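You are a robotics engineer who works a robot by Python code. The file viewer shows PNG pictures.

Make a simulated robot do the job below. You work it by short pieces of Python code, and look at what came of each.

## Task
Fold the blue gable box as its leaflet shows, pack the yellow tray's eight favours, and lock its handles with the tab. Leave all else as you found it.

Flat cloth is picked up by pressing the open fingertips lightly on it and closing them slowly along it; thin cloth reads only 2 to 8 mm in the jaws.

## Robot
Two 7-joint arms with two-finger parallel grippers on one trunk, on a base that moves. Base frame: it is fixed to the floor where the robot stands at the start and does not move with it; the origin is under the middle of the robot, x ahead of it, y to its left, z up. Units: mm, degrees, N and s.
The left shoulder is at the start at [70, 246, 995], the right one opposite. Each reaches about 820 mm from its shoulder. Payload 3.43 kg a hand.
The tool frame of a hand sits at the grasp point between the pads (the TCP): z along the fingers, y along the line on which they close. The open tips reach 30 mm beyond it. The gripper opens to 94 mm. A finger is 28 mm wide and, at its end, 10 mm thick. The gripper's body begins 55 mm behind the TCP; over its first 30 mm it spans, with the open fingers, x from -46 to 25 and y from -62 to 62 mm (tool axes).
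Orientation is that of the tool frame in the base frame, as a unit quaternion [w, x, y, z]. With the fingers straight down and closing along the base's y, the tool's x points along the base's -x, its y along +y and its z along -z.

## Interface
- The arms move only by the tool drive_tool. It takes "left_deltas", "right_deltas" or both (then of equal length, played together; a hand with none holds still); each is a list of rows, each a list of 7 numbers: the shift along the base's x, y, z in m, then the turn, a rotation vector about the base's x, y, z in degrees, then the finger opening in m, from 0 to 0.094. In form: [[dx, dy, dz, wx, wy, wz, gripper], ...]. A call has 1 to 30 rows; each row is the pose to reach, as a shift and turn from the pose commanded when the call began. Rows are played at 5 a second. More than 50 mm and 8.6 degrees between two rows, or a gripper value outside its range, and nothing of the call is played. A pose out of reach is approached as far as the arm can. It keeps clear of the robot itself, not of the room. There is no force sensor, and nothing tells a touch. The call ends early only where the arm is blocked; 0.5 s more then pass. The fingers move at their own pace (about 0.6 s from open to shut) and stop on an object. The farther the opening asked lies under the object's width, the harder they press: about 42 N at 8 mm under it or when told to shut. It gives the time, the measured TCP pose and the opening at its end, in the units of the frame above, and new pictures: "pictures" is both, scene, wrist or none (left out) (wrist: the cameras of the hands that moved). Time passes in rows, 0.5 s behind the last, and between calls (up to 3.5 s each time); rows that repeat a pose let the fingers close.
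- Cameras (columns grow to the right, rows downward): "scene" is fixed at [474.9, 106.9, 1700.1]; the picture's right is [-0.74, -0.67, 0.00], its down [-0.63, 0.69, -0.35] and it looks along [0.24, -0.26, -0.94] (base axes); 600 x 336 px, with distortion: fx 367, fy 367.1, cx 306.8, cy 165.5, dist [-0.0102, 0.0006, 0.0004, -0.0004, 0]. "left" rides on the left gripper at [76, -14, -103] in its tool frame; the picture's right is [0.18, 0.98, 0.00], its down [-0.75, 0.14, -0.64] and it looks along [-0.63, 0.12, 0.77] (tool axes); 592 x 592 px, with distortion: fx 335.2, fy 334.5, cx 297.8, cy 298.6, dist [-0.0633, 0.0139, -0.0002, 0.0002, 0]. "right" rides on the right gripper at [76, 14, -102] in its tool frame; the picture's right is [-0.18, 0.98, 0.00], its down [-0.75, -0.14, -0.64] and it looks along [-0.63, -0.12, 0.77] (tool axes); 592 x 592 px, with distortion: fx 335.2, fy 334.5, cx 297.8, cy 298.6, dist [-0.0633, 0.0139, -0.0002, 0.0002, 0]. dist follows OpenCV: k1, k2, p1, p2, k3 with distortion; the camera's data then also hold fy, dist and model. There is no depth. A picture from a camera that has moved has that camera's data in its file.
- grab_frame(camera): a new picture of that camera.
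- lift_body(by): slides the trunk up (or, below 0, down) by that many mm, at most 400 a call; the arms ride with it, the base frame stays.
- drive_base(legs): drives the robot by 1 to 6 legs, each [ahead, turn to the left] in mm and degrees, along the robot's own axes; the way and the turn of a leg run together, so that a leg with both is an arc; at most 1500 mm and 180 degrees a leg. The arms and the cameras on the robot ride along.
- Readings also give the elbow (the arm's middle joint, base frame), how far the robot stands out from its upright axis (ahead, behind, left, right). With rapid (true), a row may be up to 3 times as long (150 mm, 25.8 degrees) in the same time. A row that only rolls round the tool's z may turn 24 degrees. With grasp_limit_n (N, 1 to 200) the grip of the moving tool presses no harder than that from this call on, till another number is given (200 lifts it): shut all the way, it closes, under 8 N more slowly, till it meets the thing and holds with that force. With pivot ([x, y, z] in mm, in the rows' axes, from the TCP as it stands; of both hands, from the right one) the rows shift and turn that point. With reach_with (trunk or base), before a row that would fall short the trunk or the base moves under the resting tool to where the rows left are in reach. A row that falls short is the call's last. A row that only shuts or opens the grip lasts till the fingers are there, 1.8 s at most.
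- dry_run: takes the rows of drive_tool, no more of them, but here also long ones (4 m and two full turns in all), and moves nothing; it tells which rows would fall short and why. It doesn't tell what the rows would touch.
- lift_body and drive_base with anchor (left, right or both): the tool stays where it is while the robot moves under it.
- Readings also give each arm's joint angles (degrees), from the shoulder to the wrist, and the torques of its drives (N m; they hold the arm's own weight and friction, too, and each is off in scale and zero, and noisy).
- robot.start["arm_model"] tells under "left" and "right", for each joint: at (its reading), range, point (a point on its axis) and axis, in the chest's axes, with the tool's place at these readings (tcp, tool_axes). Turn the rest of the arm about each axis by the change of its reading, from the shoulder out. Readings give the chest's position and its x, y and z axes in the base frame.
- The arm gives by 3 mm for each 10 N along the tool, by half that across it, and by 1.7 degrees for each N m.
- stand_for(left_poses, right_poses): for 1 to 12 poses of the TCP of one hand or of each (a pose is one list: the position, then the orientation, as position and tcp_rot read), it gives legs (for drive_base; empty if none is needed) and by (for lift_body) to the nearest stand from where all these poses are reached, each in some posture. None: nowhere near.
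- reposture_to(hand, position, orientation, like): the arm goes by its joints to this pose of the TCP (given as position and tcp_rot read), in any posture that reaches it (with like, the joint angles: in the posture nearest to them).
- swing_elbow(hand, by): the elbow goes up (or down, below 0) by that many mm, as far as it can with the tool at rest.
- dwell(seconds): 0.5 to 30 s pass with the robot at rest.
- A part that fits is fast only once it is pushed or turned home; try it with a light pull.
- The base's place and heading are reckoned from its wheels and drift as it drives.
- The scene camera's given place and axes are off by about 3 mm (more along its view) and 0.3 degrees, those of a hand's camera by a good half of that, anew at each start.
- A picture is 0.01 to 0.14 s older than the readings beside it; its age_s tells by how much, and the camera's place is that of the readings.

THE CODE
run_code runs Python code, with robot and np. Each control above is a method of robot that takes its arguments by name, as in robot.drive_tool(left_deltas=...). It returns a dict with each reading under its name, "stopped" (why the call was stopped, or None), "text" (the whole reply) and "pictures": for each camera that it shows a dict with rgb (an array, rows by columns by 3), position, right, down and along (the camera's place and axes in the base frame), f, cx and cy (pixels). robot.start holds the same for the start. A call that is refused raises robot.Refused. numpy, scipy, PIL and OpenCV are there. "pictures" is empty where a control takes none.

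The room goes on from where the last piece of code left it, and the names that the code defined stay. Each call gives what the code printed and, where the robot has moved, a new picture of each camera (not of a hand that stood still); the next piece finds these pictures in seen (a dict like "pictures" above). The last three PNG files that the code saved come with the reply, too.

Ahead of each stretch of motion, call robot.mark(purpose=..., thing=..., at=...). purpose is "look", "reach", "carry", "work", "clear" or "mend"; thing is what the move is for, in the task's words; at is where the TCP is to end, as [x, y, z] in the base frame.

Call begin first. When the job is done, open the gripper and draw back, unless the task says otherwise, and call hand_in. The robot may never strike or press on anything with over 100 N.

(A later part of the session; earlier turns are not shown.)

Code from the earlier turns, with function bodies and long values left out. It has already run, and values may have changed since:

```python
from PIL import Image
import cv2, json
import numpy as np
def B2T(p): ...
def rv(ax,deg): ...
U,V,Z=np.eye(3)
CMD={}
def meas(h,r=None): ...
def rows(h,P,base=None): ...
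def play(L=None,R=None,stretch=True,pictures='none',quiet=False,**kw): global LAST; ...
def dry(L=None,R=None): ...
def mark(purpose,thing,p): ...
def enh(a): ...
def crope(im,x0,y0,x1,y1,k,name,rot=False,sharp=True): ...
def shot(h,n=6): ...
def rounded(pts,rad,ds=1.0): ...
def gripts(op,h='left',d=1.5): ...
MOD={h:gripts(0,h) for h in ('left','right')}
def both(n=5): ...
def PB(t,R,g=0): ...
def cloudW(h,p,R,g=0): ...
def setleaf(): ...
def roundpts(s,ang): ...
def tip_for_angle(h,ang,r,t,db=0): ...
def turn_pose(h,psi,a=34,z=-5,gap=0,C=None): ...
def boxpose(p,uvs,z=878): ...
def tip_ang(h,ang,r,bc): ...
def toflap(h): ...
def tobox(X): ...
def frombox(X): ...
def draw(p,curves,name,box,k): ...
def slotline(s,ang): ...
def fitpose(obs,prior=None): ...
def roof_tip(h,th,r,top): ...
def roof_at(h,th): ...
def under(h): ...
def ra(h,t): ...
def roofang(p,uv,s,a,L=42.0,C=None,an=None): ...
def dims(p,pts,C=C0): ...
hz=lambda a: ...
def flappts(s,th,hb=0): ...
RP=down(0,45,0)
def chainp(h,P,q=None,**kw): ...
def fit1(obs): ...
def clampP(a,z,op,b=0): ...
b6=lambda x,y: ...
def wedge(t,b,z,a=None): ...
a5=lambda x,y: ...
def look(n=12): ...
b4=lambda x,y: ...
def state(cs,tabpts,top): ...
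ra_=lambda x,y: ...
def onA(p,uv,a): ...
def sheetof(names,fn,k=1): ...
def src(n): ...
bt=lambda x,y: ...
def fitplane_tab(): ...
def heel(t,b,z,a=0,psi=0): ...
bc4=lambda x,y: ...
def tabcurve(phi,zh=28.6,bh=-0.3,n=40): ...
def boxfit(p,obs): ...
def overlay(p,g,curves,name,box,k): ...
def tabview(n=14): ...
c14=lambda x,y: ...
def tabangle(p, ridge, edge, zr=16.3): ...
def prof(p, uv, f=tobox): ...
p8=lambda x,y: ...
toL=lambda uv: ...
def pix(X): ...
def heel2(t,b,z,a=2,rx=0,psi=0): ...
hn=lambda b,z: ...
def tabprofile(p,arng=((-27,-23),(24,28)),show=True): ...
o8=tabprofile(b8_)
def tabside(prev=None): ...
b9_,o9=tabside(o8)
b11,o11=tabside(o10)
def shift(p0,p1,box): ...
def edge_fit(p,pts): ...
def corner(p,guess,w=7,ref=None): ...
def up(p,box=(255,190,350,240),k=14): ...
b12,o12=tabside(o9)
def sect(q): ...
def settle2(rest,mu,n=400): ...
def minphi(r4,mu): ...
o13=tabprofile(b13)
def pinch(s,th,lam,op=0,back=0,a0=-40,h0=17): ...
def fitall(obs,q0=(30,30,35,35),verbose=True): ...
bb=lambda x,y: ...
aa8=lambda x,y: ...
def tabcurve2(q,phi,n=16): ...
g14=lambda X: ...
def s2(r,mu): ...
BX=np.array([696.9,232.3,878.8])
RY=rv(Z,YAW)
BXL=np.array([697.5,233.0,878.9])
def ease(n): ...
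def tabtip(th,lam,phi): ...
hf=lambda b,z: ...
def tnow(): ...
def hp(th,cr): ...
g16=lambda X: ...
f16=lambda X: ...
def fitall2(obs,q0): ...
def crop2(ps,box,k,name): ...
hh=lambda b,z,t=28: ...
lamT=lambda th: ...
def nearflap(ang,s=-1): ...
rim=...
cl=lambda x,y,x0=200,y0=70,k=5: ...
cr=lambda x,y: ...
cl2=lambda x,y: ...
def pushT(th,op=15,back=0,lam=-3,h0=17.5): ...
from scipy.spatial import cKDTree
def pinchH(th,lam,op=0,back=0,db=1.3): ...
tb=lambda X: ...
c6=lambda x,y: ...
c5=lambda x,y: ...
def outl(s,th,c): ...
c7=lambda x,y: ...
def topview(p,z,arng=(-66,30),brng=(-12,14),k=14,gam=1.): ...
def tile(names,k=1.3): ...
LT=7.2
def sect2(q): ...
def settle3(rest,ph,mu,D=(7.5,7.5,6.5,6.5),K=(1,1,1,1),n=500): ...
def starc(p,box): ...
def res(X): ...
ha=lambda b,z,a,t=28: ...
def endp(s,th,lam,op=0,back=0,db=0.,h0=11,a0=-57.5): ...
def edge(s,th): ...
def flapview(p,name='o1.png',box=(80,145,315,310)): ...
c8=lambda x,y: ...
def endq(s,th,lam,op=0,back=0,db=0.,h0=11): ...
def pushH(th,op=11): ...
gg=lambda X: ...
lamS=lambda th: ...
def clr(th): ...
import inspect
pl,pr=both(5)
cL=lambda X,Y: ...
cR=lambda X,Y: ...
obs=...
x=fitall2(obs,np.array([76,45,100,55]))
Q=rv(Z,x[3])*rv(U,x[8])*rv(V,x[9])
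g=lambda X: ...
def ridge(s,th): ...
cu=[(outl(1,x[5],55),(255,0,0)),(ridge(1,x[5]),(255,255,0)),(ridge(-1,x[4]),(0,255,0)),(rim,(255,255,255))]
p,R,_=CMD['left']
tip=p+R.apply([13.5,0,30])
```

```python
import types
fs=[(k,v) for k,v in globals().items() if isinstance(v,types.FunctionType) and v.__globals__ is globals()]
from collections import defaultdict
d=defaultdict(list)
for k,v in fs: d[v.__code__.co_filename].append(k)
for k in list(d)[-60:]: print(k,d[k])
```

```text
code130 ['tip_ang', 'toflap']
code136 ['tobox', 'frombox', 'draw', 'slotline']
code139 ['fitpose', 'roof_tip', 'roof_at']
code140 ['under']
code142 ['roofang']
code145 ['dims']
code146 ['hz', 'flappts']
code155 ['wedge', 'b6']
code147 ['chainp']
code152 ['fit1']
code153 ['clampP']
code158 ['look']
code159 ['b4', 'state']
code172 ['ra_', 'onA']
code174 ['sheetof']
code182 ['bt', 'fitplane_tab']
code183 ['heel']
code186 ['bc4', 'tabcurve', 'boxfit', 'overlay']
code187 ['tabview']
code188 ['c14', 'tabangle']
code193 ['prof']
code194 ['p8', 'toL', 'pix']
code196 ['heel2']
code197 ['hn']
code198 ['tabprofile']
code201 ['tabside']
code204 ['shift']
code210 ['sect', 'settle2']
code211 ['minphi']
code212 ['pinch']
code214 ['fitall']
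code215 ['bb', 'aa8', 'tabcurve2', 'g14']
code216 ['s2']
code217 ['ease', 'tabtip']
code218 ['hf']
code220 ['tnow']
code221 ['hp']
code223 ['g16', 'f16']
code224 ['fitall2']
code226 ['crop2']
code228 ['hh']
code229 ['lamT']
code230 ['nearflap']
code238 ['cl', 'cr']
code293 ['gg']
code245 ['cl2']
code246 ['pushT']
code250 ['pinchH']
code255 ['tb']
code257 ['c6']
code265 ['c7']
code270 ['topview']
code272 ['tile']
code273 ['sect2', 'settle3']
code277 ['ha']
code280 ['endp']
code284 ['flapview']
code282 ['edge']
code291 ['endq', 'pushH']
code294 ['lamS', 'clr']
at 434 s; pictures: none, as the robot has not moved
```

```python
import linecache
r=robot.grab_frame(camera='left')
print({k:r[k] for k in r if k.startswith('left') or k=='time_s'})
print(meas('left',r)[0]-CMD['left'][0] if 'left_position' in r else None)
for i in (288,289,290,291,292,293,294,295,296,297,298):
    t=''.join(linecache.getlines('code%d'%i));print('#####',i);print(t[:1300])
```

```text
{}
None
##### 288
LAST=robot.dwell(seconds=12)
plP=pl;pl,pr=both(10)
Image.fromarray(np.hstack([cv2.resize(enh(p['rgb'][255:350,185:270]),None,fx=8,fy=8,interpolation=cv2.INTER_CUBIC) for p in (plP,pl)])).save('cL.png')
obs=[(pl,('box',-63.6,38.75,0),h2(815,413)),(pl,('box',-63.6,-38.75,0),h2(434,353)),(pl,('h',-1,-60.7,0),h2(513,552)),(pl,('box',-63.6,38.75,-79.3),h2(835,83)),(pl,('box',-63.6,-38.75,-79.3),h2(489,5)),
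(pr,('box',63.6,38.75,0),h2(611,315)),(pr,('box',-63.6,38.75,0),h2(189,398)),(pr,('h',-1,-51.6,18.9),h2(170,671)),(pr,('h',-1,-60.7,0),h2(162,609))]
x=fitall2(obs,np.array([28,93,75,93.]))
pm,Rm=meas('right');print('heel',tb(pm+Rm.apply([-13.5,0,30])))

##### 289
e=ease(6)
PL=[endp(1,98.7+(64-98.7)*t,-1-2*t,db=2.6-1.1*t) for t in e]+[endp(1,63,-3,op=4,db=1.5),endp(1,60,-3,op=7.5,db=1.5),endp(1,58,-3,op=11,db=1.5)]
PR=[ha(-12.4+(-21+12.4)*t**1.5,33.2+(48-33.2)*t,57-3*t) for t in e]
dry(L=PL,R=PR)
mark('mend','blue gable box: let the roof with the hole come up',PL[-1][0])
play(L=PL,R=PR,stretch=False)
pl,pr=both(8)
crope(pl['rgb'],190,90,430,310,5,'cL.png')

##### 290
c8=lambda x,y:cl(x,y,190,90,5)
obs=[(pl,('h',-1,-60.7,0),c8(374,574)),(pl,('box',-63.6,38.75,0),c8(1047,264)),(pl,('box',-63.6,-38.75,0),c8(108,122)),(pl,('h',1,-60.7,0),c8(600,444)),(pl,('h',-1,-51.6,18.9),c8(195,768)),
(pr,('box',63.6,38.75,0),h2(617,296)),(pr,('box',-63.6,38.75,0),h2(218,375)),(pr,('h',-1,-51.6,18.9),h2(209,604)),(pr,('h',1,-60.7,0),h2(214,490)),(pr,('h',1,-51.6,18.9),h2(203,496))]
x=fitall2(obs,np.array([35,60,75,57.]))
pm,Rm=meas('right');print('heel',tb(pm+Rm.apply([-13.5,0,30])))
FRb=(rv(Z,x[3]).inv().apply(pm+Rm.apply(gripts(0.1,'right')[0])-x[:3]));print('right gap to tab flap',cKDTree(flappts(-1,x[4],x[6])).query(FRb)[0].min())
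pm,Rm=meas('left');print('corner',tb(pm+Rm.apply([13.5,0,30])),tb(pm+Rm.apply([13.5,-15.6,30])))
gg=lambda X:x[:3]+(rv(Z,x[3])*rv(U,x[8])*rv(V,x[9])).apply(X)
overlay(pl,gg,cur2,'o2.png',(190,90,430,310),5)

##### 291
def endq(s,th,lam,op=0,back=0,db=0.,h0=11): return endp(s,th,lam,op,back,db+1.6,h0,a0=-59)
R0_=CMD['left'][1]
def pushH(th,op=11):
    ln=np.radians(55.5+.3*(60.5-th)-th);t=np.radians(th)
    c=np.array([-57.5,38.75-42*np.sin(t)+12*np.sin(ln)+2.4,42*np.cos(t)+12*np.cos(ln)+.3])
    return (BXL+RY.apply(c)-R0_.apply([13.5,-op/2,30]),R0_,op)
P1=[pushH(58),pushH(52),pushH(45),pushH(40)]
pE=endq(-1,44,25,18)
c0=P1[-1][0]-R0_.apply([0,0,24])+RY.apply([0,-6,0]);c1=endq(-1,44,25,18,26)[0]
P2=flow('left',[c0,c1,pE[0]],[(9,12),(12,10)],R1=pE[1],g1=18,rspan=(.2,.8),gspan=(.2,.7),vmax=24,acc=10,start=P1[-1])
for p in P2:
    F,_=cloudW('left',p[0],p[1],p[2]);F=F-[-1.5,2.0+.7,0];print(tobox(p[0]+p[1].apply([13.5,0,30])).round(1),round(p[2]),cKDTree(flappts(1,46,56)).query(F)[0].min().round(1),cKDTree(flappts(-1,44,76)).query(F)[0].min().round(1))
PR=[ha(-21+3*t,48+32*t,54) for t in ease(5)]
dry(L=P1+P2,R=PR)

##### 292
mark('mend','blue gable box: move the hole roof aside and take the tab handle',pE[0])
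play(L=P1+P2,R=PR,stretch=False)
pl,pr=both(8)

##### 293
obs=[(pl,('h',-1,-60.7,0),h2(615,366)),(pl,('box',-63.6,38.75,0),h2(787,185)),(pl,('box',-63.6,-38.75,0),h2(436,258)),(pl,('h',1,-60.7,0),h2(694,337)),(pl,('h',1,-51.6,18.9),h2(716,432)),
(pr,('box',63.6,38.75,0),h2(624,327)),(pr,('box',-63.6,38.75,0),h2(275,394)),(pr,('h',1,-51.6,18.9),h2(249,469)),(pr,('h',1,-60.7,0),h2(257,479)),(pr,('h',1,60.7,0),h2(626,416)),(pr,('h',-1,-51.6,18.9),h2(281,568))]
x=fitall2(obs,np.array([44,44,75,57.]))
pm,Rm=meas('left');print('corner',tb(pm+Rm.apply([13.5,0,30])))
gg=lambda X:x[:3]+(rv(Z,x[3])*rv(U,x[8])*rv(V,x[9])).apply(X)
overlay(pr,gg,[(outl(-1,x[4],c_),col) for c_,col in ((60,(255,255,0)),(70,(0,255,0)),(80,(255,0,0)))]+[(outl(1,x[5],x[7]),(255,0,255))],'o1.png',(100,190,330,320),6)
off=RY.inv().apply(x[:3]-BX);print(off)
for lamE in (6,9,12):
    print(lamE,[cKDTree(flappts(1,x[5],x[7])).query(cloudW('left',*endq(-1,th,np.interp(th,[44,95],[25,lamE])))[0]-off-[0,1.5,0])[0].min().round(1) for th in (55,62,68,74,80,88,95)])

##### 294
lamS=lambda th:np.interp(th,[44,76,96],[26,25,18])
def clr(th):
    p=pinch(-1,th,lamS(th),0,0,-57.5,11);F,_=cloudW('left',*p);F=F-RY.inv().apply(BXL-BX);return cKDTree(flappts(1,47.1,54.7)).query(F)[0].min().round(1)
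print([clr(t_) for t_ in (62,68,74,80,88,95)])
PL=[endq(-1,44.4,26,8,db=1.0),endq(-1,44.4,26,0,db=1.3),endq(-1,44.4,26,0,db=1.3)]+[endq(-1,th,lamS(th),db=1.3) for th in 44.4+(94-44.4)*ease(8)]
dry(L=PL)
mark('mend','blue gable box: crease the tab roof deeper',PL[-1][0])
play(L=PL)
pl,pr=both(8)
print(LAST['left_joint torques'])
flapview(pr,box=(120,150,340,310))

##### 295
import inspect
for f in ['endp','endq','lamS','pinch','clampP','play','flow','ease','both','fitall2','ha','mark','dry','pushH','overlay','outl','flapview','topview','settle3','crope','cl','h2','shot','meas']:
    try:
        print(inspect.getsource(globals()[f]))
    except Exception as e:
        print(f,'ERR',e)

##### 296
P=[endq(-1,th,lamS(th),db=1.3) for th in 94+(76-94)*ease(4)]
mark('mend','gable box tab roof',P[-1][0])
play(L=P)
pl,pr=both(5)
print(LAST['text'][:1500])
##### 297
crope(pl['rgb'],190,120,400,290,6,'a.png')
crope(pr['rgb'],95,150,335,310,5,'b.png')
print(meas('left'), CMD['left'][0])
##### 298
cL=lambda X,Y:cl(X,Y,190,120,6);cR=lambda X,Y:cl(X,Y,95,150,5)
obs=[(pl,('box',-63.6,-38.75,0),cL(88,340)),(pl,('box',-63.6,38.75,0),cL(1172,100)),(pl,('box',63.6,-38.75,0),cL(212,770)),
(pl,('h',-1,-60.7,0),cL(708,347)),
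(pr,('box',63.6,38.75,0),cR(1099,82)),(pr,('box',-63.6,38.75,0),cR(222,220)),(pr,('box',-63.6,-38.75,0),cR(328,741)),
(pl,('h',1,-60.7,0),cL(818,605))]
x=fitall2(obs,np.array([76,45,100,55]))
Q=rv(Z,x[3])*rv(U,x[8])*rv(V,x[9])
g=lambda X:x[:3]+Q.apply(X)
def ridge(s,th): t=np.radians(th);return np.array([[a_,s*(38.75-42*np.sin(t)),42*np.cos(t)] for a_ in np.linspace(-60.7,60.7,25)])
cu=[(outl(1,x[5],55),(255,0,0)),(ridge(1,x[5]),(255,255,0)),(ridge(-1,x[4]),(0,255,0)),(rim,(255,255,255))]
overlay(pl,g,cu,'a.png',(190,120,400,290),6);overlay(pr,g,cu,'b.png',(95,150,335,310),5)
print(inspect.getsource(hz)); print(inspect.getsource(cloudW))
at 434 s; pictures: none, as the robot has not moved
```

```python
pl,pr=shot('left',8),shot('right',8)
obs=[(pl,('box',-63.6,-38.75,0),cL(88,340)),(pl,('box',-63.6,38.75,0),cL(1172,100)),(pl,('box',63.6,-38.75,0),cL(212,770)),
(pl,('h',-1,-60.7,0),cL(708,347)),
(pr,('box',63.6,38.75,0),cR(1099,82)),(pr,('box',-63.6,38.75,0),cR(222,220)),(pr,('box',-63.6,-38.75,0),cR(328,741))]
x=fitall2(obs,np.array([76,45,100,55]))
Q=rv(Z,x[3])*rv(U,x[8])*rv(V,x[9])
g=lambda X:x[:3]+Q.apply(X)
cu=[(outl(1,44,55),(255,0,0)),(ridge(1,44),(255,255,0)),(ridge(1,48),(0,255,255)),(ridge(-1,x[4]),(0,255,0)),(rim,(255,255,255)),(outl(-1,x[4],x[4]+24),(255,0,255))]
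overlay(pl,g,cu,'a.png',(190,120,400,290),6);overlay(pr,g,cu,'b.png',(95,150,335,310),5)
# tool pose from the camera's pose in the fresh picture
print(B2T(pl['position']))
p,R=meas('left');print(p+R.apply([76,-14,-103]))
p,R,_=CMD['left'];print(p+R.apply([76,-14,-103]))
raw=robot.grab_frame(camera='left')['pictures']['left'];print(B2T(raw['position']))
```

```text
box [695.6 234.2 879.9  -7.1] roll,pitch [ 0.2 -0. ] roofs [77.6 45. ] creases [100.  55.] sd [ 0.4 60.  60.  60.   0.3  0.3] cams [0.1, 0.0, 0.2, 0.0, -0.0, -0.0, -0.1, -0.0, -0.3, -0.0, -0.0, 0.0] max 2.1
[500.2 219.6 938.3]
[497.8 219.5 939.5]
[498.  219.5 938.6]
[499.1 220.1 938. ]
at 434 s; pictures: a.png, b.png
```

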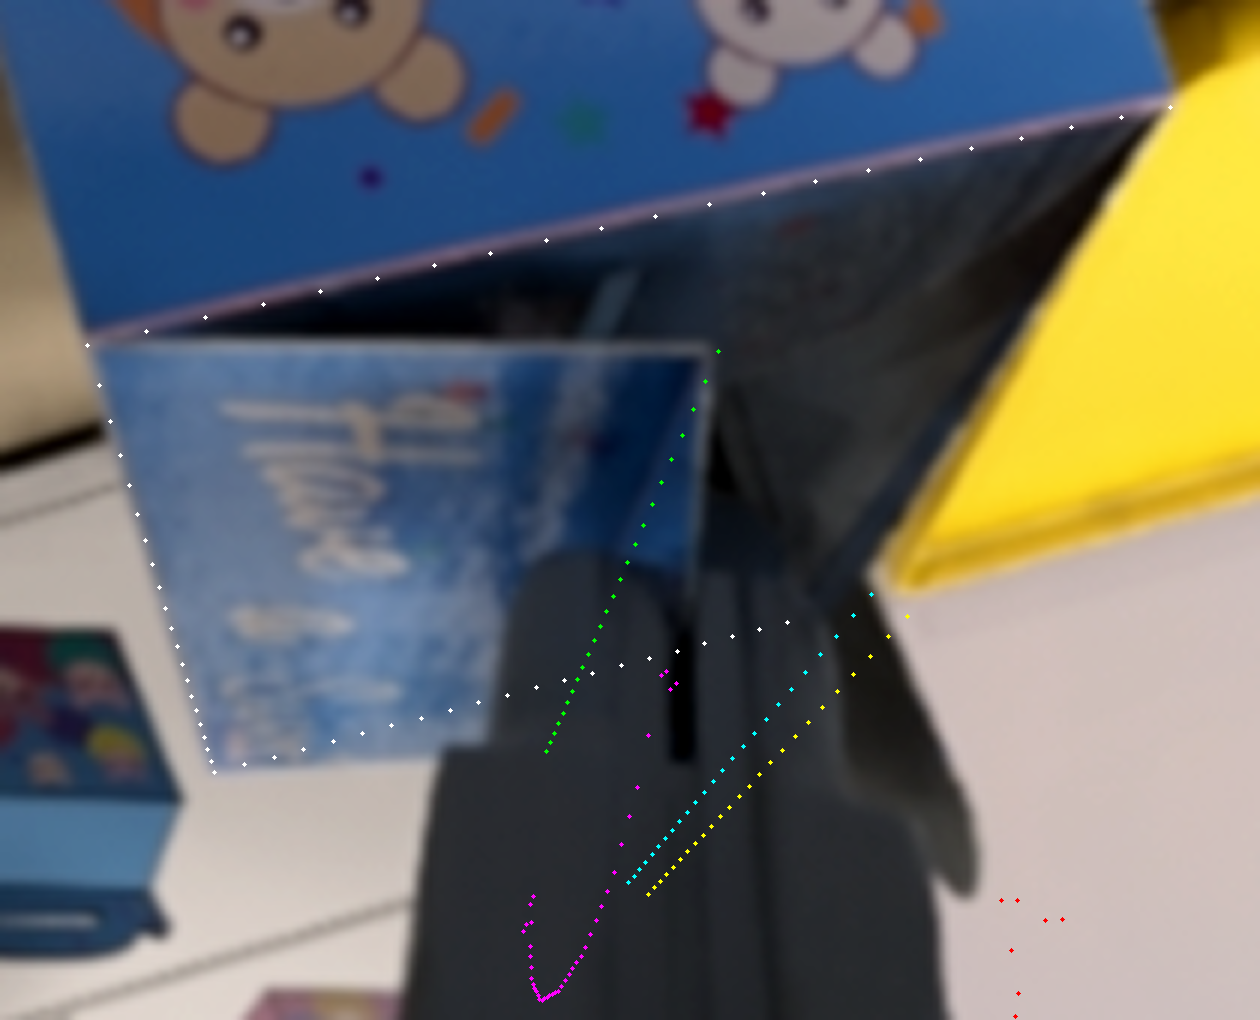

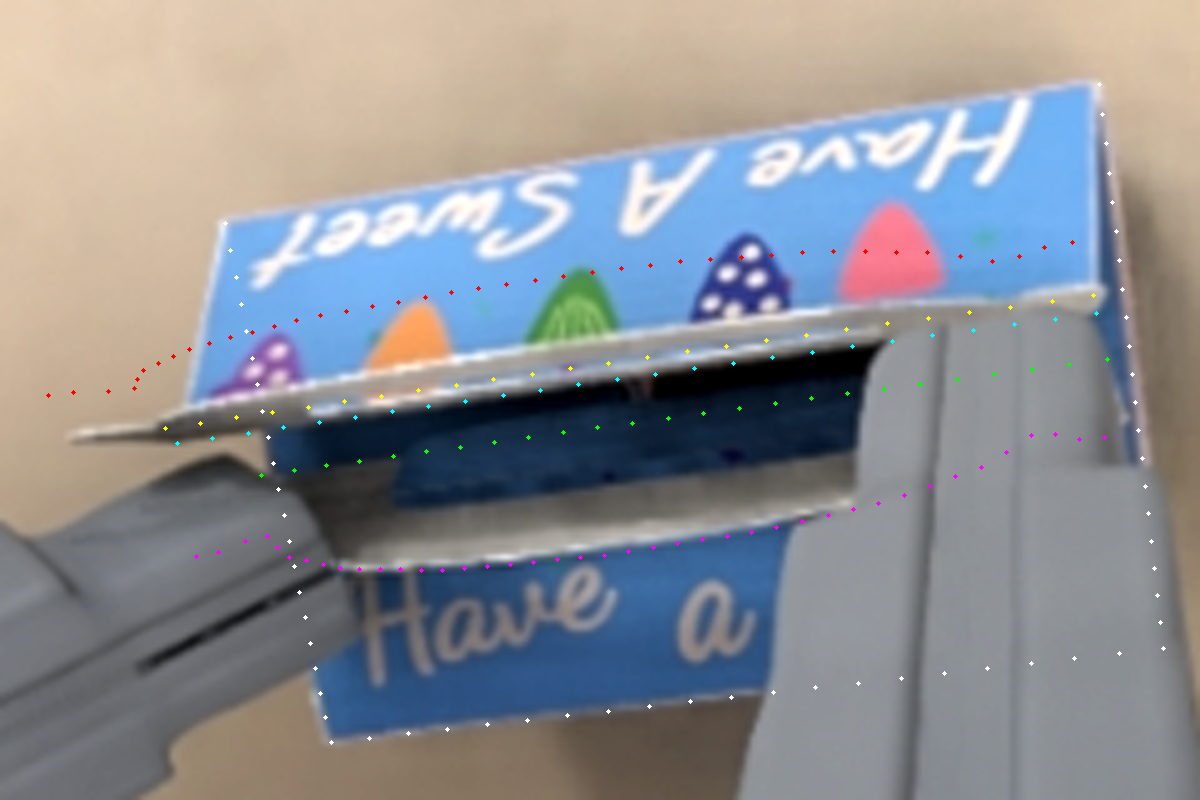

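```python
XB=x[:3].copy();XB[2]=879.4;Y2=-6.8;RY2=rv(Z,Y2)
pm,Rm=meas('left')
def rdg(s,th,a=-60.7): t=np.radians(th);return np.array([a,s*(38.75-42*np.sin(t)),42*np.cos(t)])
r_tool=Rm.inv().apply(g(rdg(-1,x[4]))-pm);print('ridge in tool',r_tool.round(1))
p,R,_=endq(-1,76,25,db=1.3);print('as planned',R.inv().apply(BX+RY.apply(rdg(-1,76)+[-.8,2.8,0])-p).round(1))
def hold(th,lam,op=0,rt=None,ry=None):
    R=(ry or RY2)*rv(U,lam)*RP;rt=r_tool if rt is None else rt
    return (XB+rv(Z,-7.1).apply(rdg(-1,th))-R.apply(rt),R,op)
print(hold(77.6,24)[0],pm,CMD['left'][0])
def inb(P): return rv(Z,-7.1).inv().apply(P-XB)
def fing(p):
    F,B=MOD['left'] if p[2]<.5 else gripts(p[2],'left');return inb(p[0]+p[1].apply(F)),inb(p[0]+p[1].apply(B))
for th,lam in ((77.6,24),(70,24),(62,22),(54,18),(48,10),(44,0),(40,-10),(37,-20),(36,-26),(33,-23),(30,-20)):
    F,B=fing(hold(th,lam));o=[]
    for tH in (48,44,40,36): o.append(cKDTree(flappts(1,tH,55)).query(F)[0].min().round(1))
    t=np.radians(th);l=np.radians(lam);hg=rdg(-1,th)[1:]+12*np.array([-np.sin(l),np.cos(l)]);w=np.radians(106-lam);tip=hg+7.2*np.array([np.sin(w),np.cos(w)]);top=rdg(-1,th)[1:]+37.5*np.array([-np.sin(l),np.cos(l)])
    print(th,lam,'crease',th+lam,'gap',o,'tab tip',tip.round(1),'top',top.round(1),'right',cKDTree(np.vstack([inb(CMD['right'][0]+CMD['right'][1].apply(m)) for m in MOD['right']])).query(np.vstack([F,B]))[0].min().round())
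print(rdg(1,48),outl(1,48,55)[20])
```

```text
ridge in tool [26.7  0.3 36.7]
as planned [23.2 -1.8 35.4]
[626.4 226.4 929.3] [626.  226.  929.5] [626.  228.  927.2]
77.6 24 crease 101.6 gap [np.float64(3.0), np.float64(5.6), np.float64(8.3), np.float64(11.1)] tab tip [ 4.5 21. ] top [-13.   43.3] right 89.0
70 24 crease 94 gap [np.float64(5.1), np.float64(7.0), np.float64(8.8), np.float64(11.1)] tab tip [ 3.  26.3] top [-14.5  48.6] right 87.0
62 22 crease 84 gap [np.float64(7.5), np.float64(9.7), np.float64(11.6), np.float64(13.4)] tab tip [ 1.  31.6] top [-15.7  54.5] right 84.0
54 18 crease 72 gap [np.float64(9.8), np.float64(12.4), np.float64(14.6), np.float64(16.7)] tab tip [-1.3 36.4] top [-16.4  60.4] right 82.0
48 10 crease 58 gap [np.float64(10.4), np.float64(13.1), np.float64(15.6), np.float64(17.9)] tab tip [-2.5 39.2] top [-14.  65.] right 81.0
44 0 crease 44 gap [np.float64(9.6), np.float64(12.3), np.float64(14.9), np.float64(17.2)] tab tip [-2.7 40.2] top [-9.6 67.7] right 80.0
40 -10 crease 30 gap [np.float64(8.7), np.float64(11.8), np.float64(14.4), np.float64(16.7)] tab tip [-3.2 40.8] top [-5.2 69.1] right 81.0
37 -20 crease 17 gap [np.float64(5.6), np.float64(8.3), np.float64(11.7), np.float64(15.3)] tab tip [-3.5 40.6] top [-0.6 68.8] right 84.0
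36 -26 crease 10 gap [np.float64(2.9), np.float64(5.3), np.float64(8.6), np.float64(12.0)] tab tip [-3.5 39.9] top [ 2.4 67.7] right 86.0
33 -23 crease 10 gap [np.float64(6.7), np.float64(9.3), np.float64(12.6), np.float64(16.2)] tab tip [-5.6 41.7] top [-1.2 69.7] right 85.0
30 -20 crease 10 gap [np.float64(10.5), np.float64(13.3), np.float64(16.6), np.float64(20.3)] tab tip [-7.8 43.4] top [-4.9 71.6] right 82.0
[-60.7   7.5  28.1] [ 0.  12.2 65.8]
at 434 s; pictures: none, as the robot has not moved
```

```python
seq=[(72,24),(63,22),(54,17),(48,10),(44,2.5),(41,-5),(39,-12.5),(37,-19.5),(36,-24),(36,-24),(37,-18),(39,-10),(41,-2),(43,6),(44,14),(44,20)]
P=[hold(*s_) for s_ in seq]
dry(L=P)
r=robot.dry_run(left_deltas=rows('left',P))
if 'every row' in r['text']:
    mark('mend','blue gable box: bend the tab handle back upright',P[-1][0])
    ok=play(L=P+[hold(44,20,5),hold(44,20,10),hold(44,20,12)])
    pl,pr=both(8)
```

```text
left 16 every row is in reach
t 438.5 chest z 1255.1
left at [625.3 217.2 951.7] err [-0.  -0.3  0.1] rot err [-0.   0.1 -0.5] w 12.5 q [73.6, 6.9, 73.8, 103.3, -15.8, 120.5, -133.3]
at 439 s; pictures: scene, left, L.png, R.png
```

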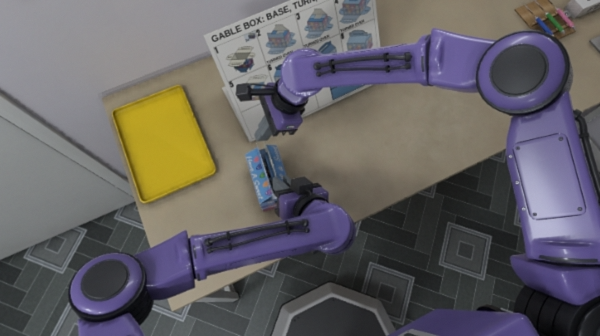

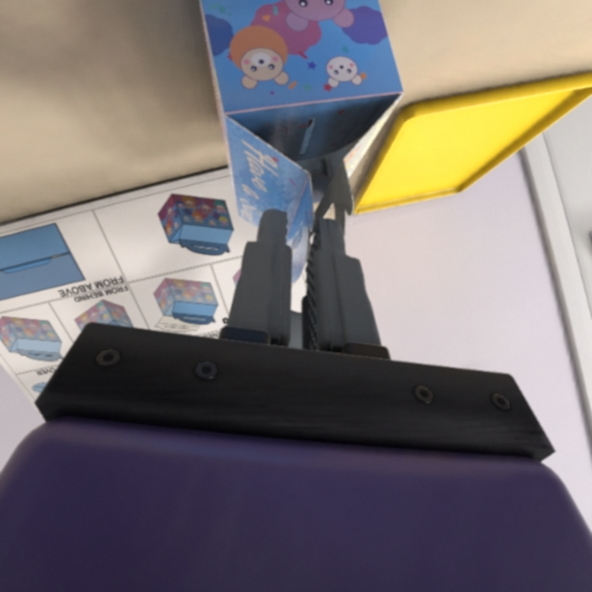

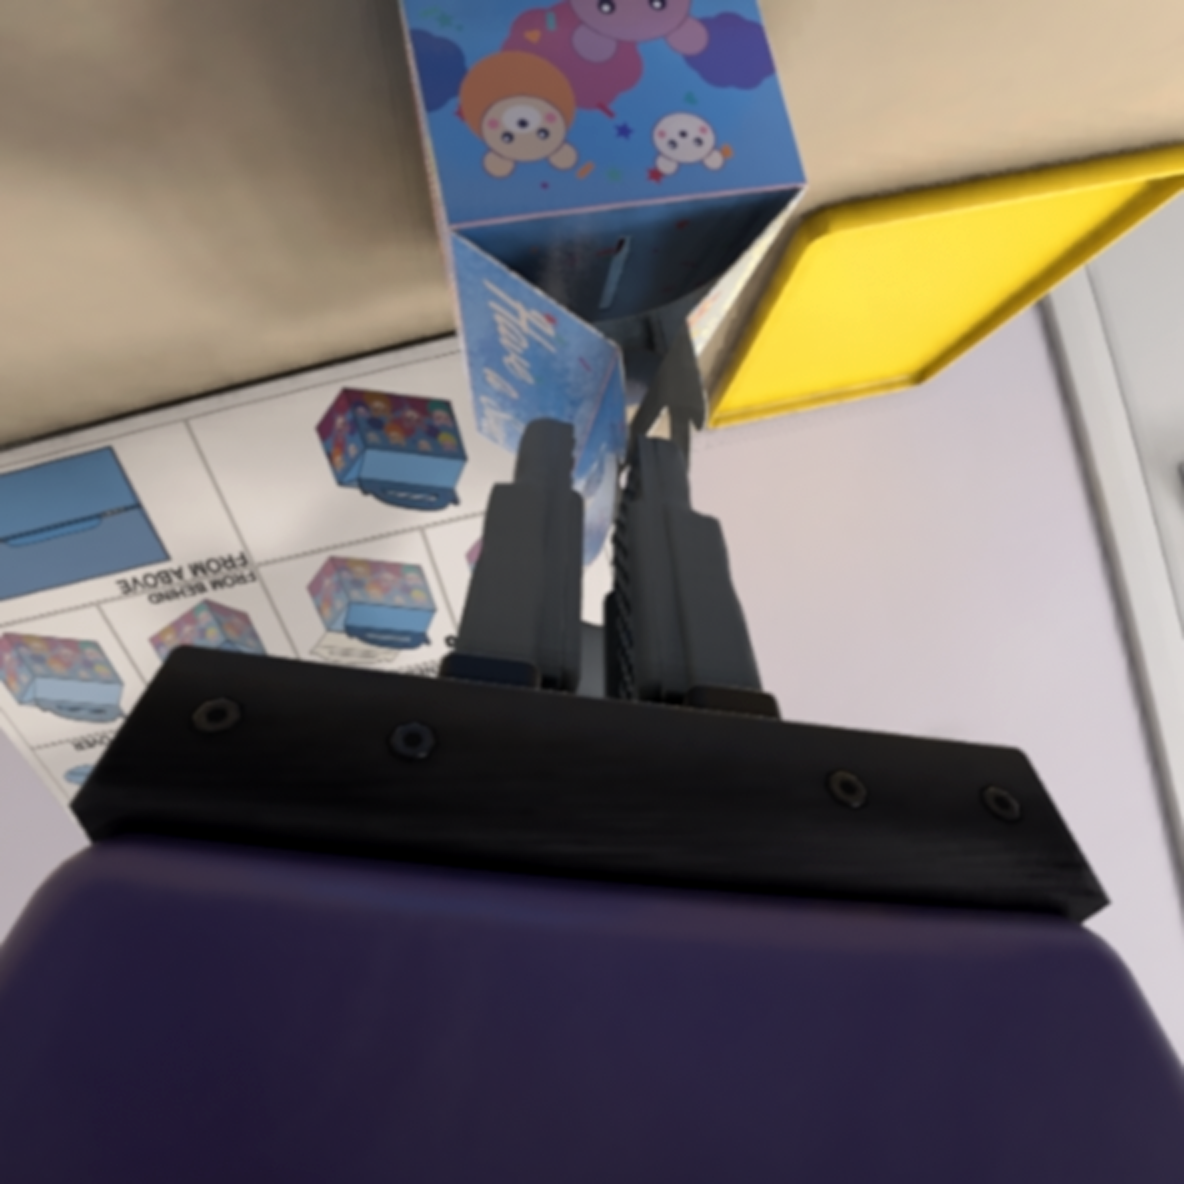

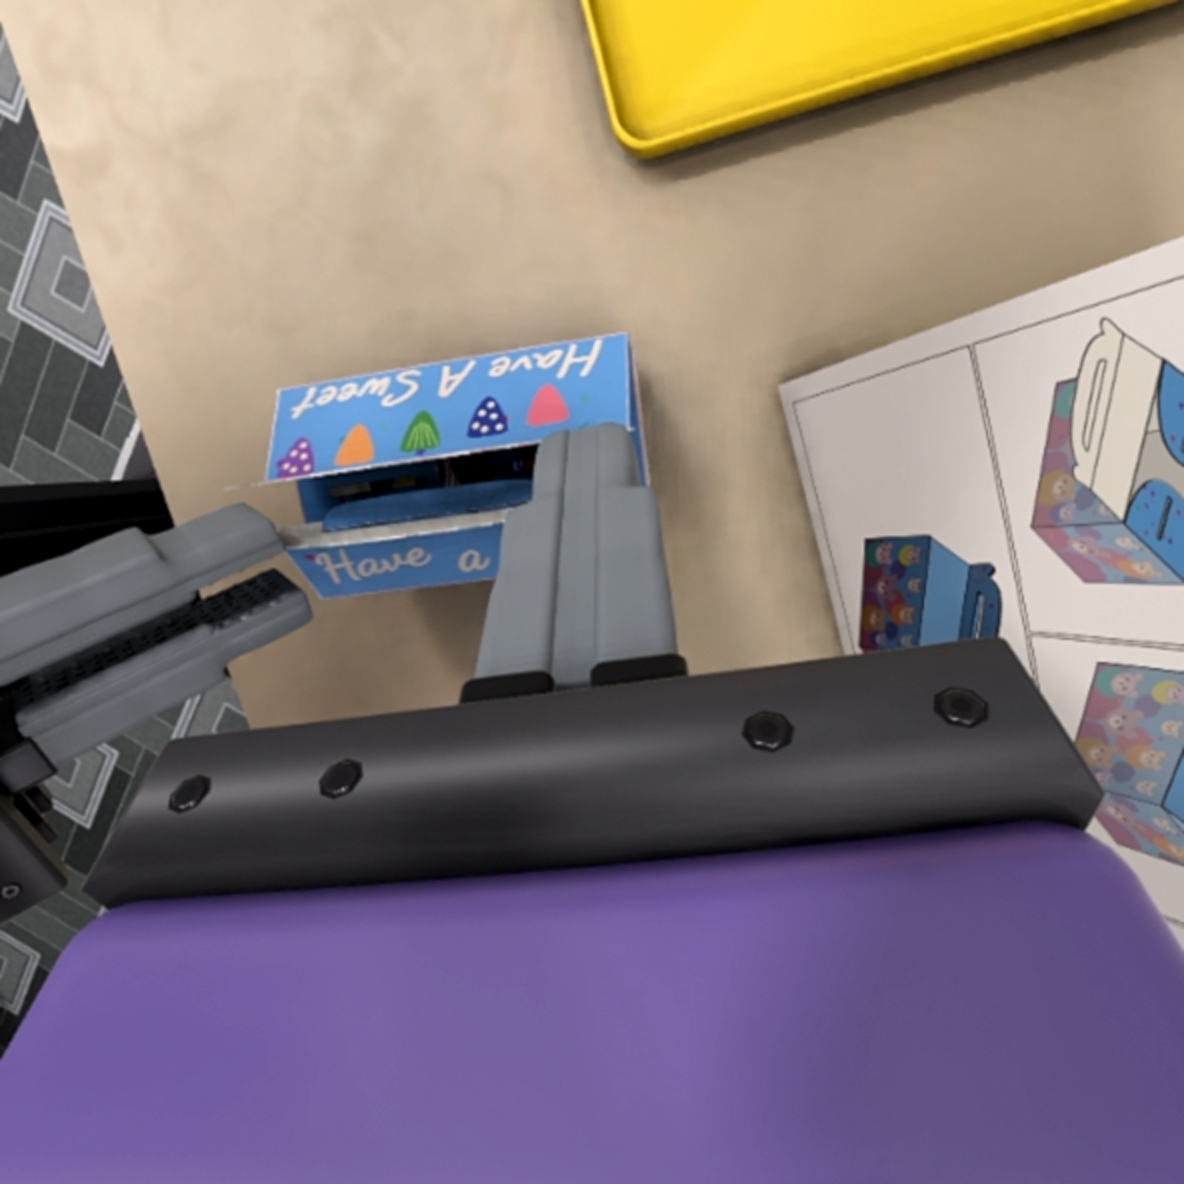

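```python
crope(pl['rgb'],210,80,420,300,5,'a.png')
crope(pr['rgb'],95,150,335,310,5,'b.png')
```

```text
at 439 s; pictures: a.png, b.png
```

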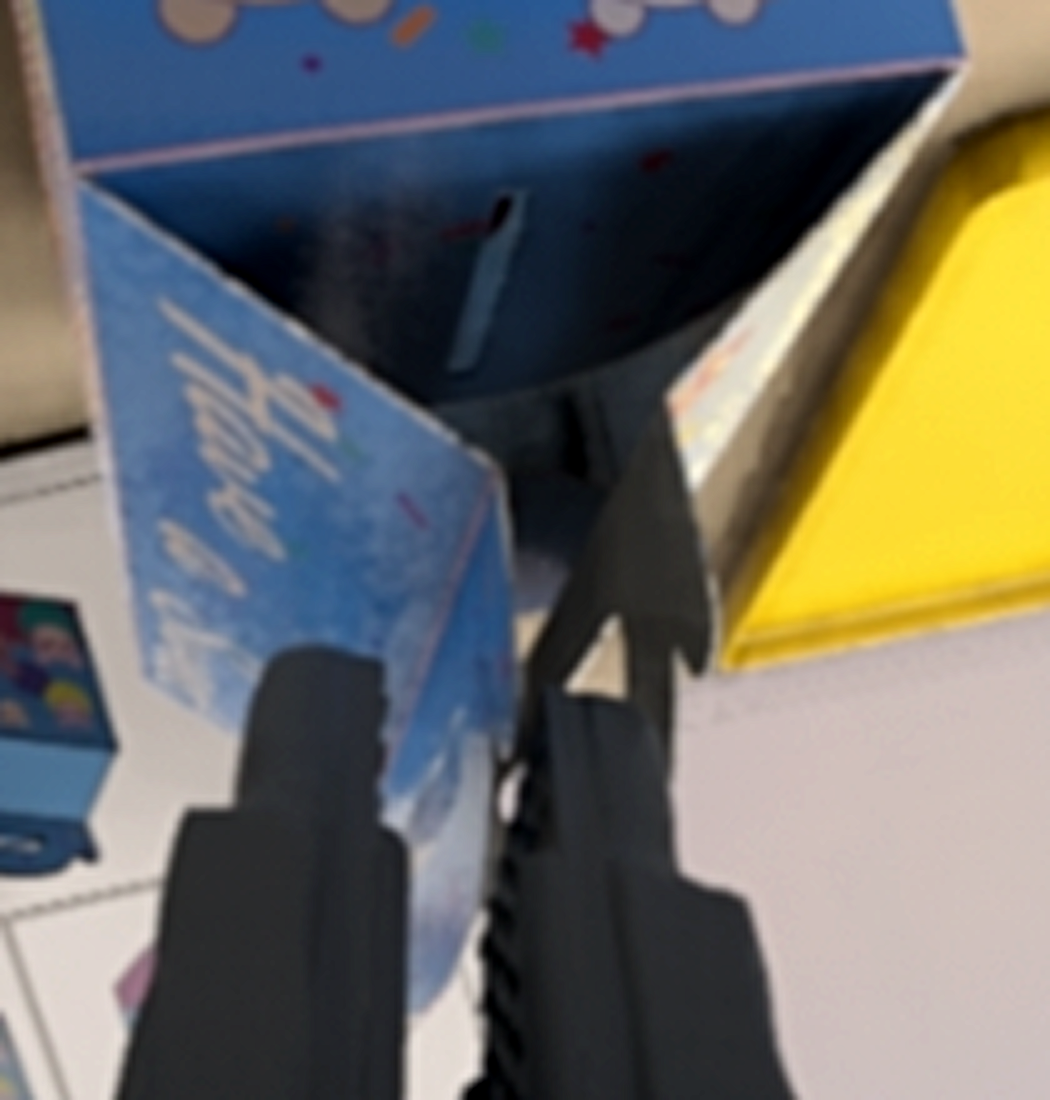

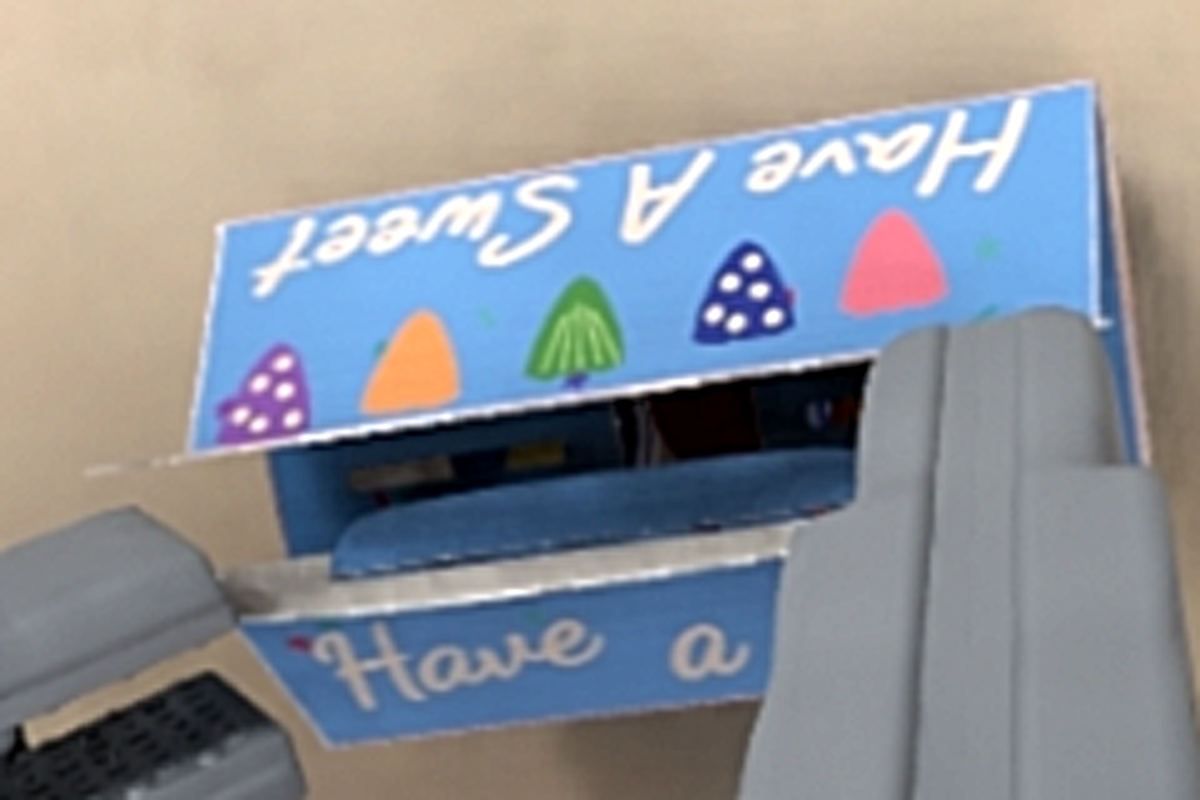

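```python
cL=lambda X,Y:cl(X,Y,210,80,5);cR=lambda X,Y:cl(X,Y,95,150,5)
obs=[(pl,('box',-63.6,-38.75,0),cL(76,170)),(pl,('box',-63.6,38.75,0),cL(967,60)),(pl,('box',63.6,-38.75,0),cL(146,680)),
(pl,('h',-1,-60.7,0),cL(496,468)),(pl,('h',1,-60.7,0),cL(668,400)),(pl,('h',1,-51.6,18.9),cL(678,650)),
(pr,('box',63.6,38.75,0),cR(1095,80)),(pr,('box',-63.6,38.75,0),cR(218,225)),(pr,('box',-63.6,-38.75,0),cR(328,745)),(pr,('h',1,-60.7,0),cR(189,456)),(pr,('h',1,60.7,0),cR(1095,322))]
x=fitall2(obs,np.array([46,50,55,55]))
Q=rv(Z,x[3])*rv(U,x[8])*rv(V,x[9])
g=lambda X:x[:3]+Q.apply(X)
cu=[(outl(1,x[5],x[7]),(255,0,0)),(ridge(-1,x[4]),(0,255,255)),(rim,(255,255,255))]+[(outl(-1,x[4],c_),col) for c_,col in ((50,(255,255,0)),(56,(0,255,0)),(62,(255,0,255)))]
overlay(pl,g,cu,'a.png',(250,140,380,300),7);overlay(pr,g,cu,'b.png',(95,200,295,310),6)
```

```text
box [695.7 234.8 879.1  -6.7] roll,pitch [ 0.2 -0.3] roofs [44.4 51.8] creases [55.  49.2] sd [ 0.4  0.3 60.   1.2  0.3  0.3] cams [0.2, -0.2, 0.6, -0.0, 0.0, 0.1, -0.2, 0.2, -0.7, -0.0, -0.1, -0.1] max 2.2
at 439 s; pictures: a.png, b.png
```

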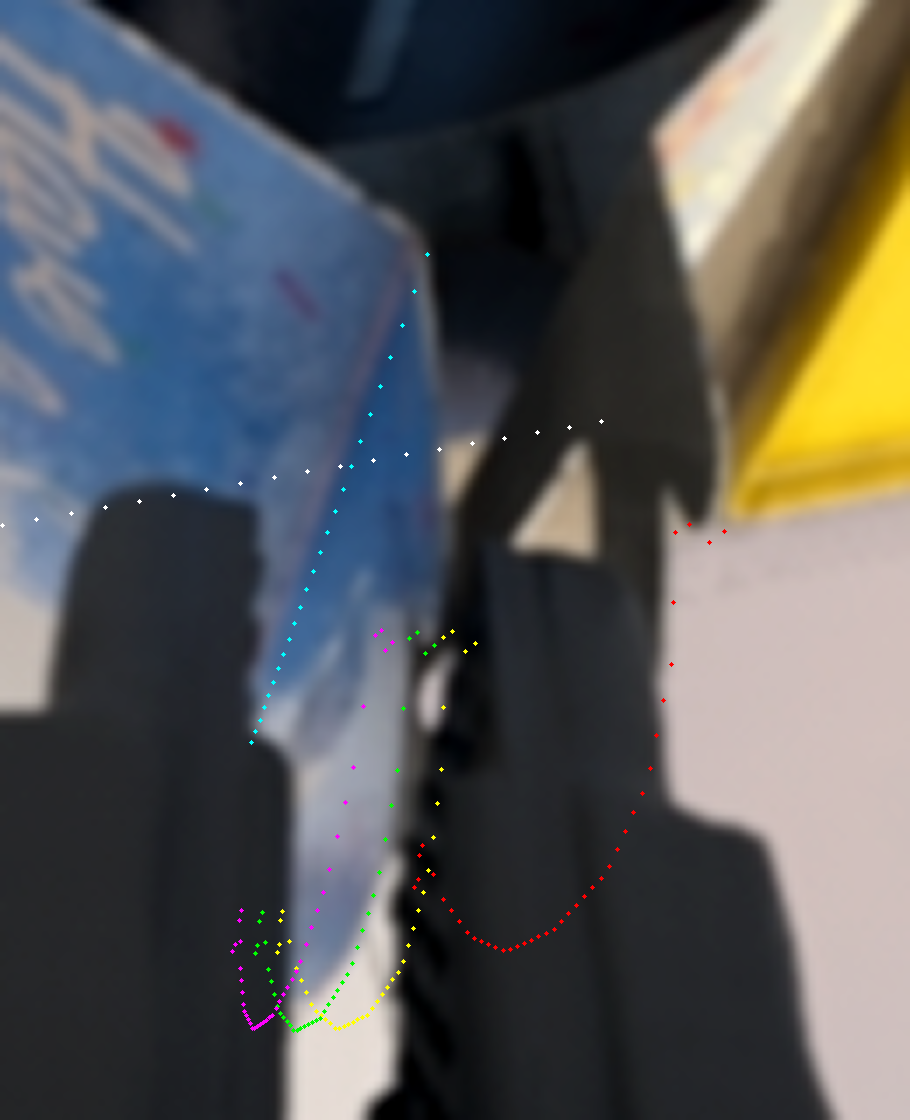

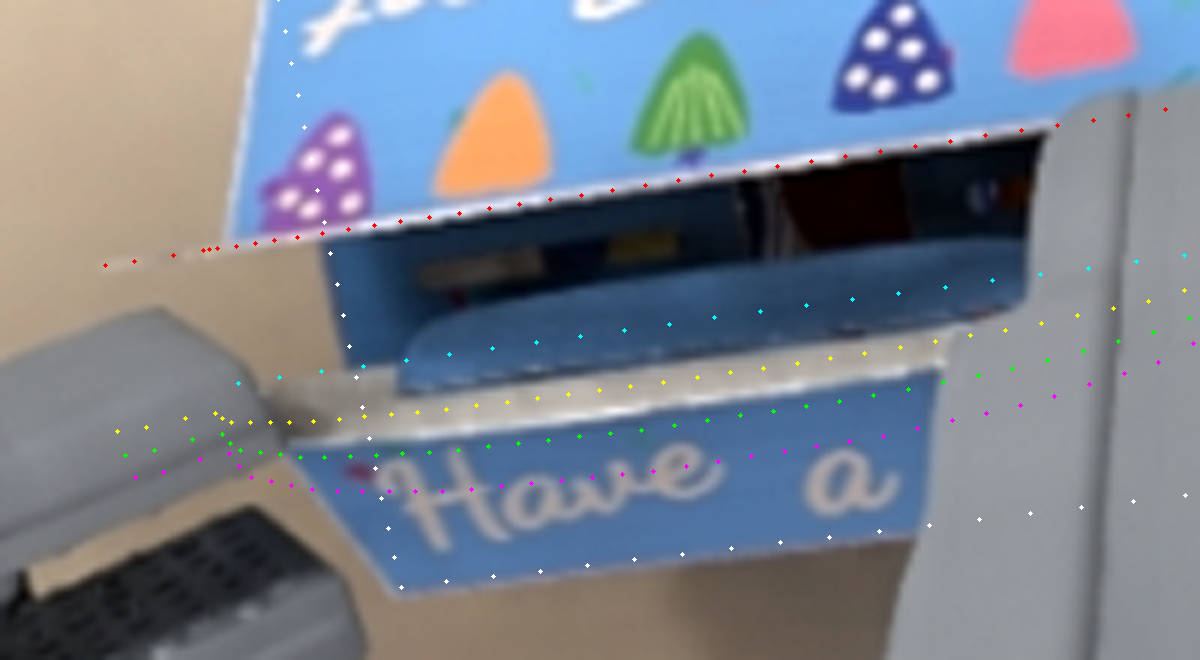

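```python
import time;t0=time.time()
for mu in (.3,.4,.5,.6,.7,.8): print('old',mu,[settle3([23.5,23.5,32,32],ph,mu) for ph in (135,145)])
for mu in (.25,.4,.5):
    print('mu',mu)
    for rH,cH in ((53,48.5),(45,48.5),(45,60),(35,48.5),(35,65),(25,70)):
        print('  ',rH,cH,[settle3([51.5,rH,48,cH],ph,mu) for ph in (106,125,145)])
    if time.time()-t0>100: break
print(time.time()-t0)
```

```text
old 0.3 ['off', 'off']
old 0.4 ['off', 'off']
old 0.5 ['off', '66/66 66/66 out 3.4 h 6.2 gap 0.5 past 5.6']
old 0.6 ['off', '66/66 66/67 out 3.4 h 6.1 gap 0.5 past 5.7']
old 0.7 ['66/66 65/65 out 4.0 h 7.0 gap 1.0 past 5.4', '66/66 66/67 out 3.4 h 6.1 gap 0.5 past 5.7']
old 0.8 ['66/66 66/66 out 4.1 h 6.9 gap 0.8 past 5.6', '66/66 66/67 out 3.4 h 6.1 gap 0.5 past 5.7']
mu 0.25
   53 48.5 ['58/60 55/55 out 2.6 h 10.2 gap 5.5 past 2.5', '58/61 55/56 out 1.5 h 9.6 gap 5.3 past 1.8', '57/64 57/57 out 0.4 h 10.5 gap 4.7 past 0.4']
   45 48.5 ['57/58 54/54 out 1.3 h 10.5 gap 6.6 past 1.3', '57/61 55/54 out 1.3 h 9.8 gap 5.7 past 1.5', '57/64 58/57 out 0.5 h 10.3 gap 4.5 past 0.6']
   45 60 ['off', '59/63 54/65 out 1.9 h 9.5 gap 4.2 past 2.2', '61/65 56/66 out 1.5 h 8.7 gap 2.7 past 2.5']
   35 48.5 ['off', '56/60 55/53 out 1.0 h 10.1 gap 6.1 past 1.1', '58/64 59/56 out 0.6 h 10.1 gap 4.4 past 0.8']
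   35 65 ['off', '59/63 53/66 out 1.9 h 9.5 gap 4.0 past 2.2', '61/65 57/66 out 1.7 h 8.4 gap 2.4 past 2.9']
   25 70 ['off', '59/63 52/66 out 2.1 h 9.3 gap 4.0 past 2.5', '62/65 58/66 out 1.9 h 8.1 gap 2.2 past 3.2']
mu 0.4
   53 48.5 ['58/60 55/55 out 2.5 h 10.1 gap 5.5 past 2.6', '58/61 56/56 out 1.6 h 9.6 gap 5.2 past 1.9', '60/64 60/60 out 1.3 h 9.1 gap 3.3 past 2.0']
   45 48.5 ['58/59 54/54 out 2.1 h 10.0 gap 6.0 past 2.2', '57/61 56/55 out 1.5 h 9.7 gap 5.4 past 1.8', '66/67 66/66 out 3.4 h 6.3 gap 0.5 past 5.5']
   45 60 ['off', '60/63 54/65 out 2.7 h 8.8 gap 3.6 past 3.3', '66/67 66/67 out 3.4 h 6.3 gap 0.5 past 5.5']
   35 48.5 ['56/57 54/53 out 0.3 h 10.9 gap 7.5 past 0.2', '57/61 56/54 out 1.3 h 9.8 gap 5.6 past 1.6', '66/67 66/66 out 3.4 h 6.3 gap 0.5 past 5.6']
   35 65 ['off', '61/63 53/66 out 2.9 h 8.7 gap 3.3 past 3.5', '66/67 65/68 out 3.4 h 6.3 gap 0.5 past 5.5']
   25 70 ['off', '61/63 53/66 out 2.9 h 8.6 gap 3.3 past 3.5', '66/67 62/71 out 3.4 h 6.3 gap 0.5 past 5.5']
mu 0.5
   53 48.5 ['59/60 55/55 out 2.5 h 10.1 gap 5.5 past 2.6', '58/61 56/56 out 1.6 h 9.5 gap 5.1 past 2.0', '66/66 66/66 out 3.4 h 6.2 gap 0.5 past 5.6']
   45 48.5 ['58/59 54/54 out 2.2 h 10.0 gap 5.9 past 2.3', '58/61 56/56 out 1.7 h 9.5 gap 5.1 past 2.1', '66/66 66/66 out 3.4 h 6.2 gap 0.5 past 5.6']
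   45 60 ['58/60 54/65 out 0.7 h 10.8 gap 5.6 past 0.7', '61/63 54/65 out 2.9 h 8.7 gap 3.3 past 3.5', '66/66 66/67 out 3.4 h 6.2 gap 0.5 past 5.6']
   35 48.5 ['57/58 54/53 out 1.8 h 10.1 gap 6.5 past 1.9', '58/61 57/55 out 1.7 h 9.5 gap 5.1 past 2.1', '66/66 66/66 out 3.4 h 6.2 gap 0.5 past 5.6']
   35 65 ['off', '62/63 55/66 out 3.1 h 8.5 gap 3.0 past 3.8', '66/67 65/68 out 3.4 h 6.2 gap 0.5 past 5.6']
   25 70 ['off', '62/64 55/66 out 3.3 h 8.4 gap 2.8 past 4.0', '66/67 62/71 out 3.4 h 6.2 gap 0.5 past 5.6']
37.87477493286133
at 439 s; pictures: none, as the robot has not moved
```

```python
def cr_(p,box,k): 
    x0,y0,x1,y1=box;a=cv2.resize(enh(p['rgb'][y0:y1,x0:x1]),None,fx=k,fy=k,interpolation=cv2.INTER_CUBIC);return cv2.addWeighted(a,1.7,cv2.GaussianBlur(a,(0,0),k*1.0),-0.7,0)
ims=[cr_(globals()[n],(140,120,480,340),2.2) for n in ('b8_','b11','b12','b13')]
Image.fromarray(np.vstack([np.hstack(ims[:2]),np.hstack(ims[2:])])).save('a.png')
Image.fromarray(np.vstack([o8,o9,o11,o12,o13])).save('b.png')
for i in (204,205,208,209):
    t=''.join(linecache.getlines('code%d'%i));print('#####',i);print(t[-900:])
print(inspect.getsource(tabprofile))
```

```text
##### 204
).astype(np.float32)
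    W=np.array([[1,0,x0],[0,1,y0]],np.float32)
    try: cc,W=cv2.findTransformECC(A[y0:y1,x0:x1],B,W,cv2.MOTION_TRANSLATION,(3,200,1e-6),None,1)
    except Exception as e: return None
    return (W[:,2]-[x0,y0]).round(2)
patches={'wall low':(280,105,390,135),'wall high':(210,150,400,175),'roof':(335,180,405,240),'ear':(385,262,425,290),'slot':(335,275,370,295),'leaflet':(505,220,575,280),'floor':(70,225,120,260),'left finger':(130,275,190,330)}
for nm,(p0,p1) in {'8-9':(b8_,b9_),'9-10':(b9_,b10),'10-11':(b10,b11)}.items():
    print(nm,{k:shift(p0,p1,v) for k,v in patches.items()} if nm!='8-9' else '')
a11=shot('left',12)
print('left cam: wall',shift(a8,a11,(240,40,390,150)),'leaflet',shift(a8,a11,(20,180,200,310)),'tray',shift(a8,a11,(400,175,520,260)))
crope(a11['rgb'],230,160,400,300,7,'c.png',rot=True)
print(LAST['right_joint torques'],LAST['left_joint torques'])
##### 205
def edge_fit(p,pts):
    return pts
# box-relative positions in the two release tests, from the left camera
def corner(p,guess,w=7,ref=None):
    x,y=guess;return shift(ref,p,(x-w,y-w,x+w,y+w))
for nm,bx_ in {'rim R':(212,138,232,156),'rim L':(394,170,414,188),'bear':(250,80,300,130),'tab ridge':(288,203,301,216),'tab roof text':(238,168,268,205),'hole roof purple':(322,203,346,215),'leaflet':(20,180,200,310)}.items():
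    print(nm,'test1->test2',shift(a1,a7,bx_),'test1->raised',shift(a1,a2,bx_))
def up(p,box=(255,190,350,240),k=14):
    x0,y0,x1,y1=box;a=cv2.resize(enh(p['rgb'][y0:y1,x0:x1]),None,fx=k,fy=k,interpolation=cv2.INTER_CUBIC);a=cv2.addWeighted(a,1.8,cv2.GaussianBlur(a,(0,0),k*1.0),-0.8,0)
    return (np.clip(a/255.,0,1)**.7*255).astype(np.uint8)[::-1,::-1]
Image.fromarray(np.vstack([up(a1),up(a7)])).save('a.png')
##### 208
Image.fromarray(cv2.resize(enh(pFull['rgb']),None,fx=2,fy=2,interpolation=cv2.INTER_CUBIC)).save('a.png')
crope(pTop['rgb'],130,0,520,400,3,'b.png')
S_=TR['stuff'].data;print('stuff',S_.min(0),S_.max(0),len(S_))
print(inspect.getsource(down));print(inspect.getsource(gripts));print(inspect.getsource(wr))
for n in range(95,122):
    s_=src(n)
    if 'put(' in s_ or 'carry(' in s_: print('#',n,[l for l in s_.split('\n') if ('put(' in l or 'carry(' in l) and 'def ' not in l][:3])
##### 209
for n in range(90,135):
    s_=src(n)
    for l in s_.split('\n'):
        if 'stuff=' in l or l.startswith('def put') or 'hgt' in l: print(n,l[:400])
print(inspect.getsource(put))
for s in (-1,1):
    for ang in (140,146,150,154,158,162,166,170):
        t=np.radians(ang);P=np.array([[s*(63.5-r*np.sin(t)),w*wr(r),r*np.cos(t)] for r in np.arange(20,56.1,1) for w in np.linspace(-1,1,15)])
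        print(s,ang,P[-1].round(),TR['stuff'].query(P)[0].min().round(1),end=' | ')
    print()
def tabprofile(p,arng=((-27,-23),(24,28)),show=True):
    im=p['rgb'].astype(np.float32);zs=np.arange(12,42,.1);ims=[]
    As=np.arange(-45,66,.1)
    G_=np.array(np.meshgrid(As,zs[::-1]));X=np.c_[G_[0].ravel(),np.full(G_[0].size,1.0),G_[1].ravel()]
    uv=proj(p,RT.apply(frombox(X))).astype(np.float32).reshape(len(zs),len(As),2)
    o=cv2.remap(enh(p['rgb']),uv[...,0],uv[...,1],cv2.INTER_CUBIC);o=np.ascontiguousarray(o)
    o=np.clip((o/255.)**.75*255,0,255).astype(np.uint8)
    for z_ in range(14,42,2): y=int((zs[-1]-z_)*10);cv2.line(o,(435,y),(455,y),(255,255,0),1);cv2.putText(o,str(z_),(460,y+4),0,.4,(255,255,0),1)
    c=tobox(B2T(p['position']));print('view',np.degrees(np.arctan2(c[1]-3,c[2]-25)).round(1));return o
at 439 s; pictures: a.png, b.png
```

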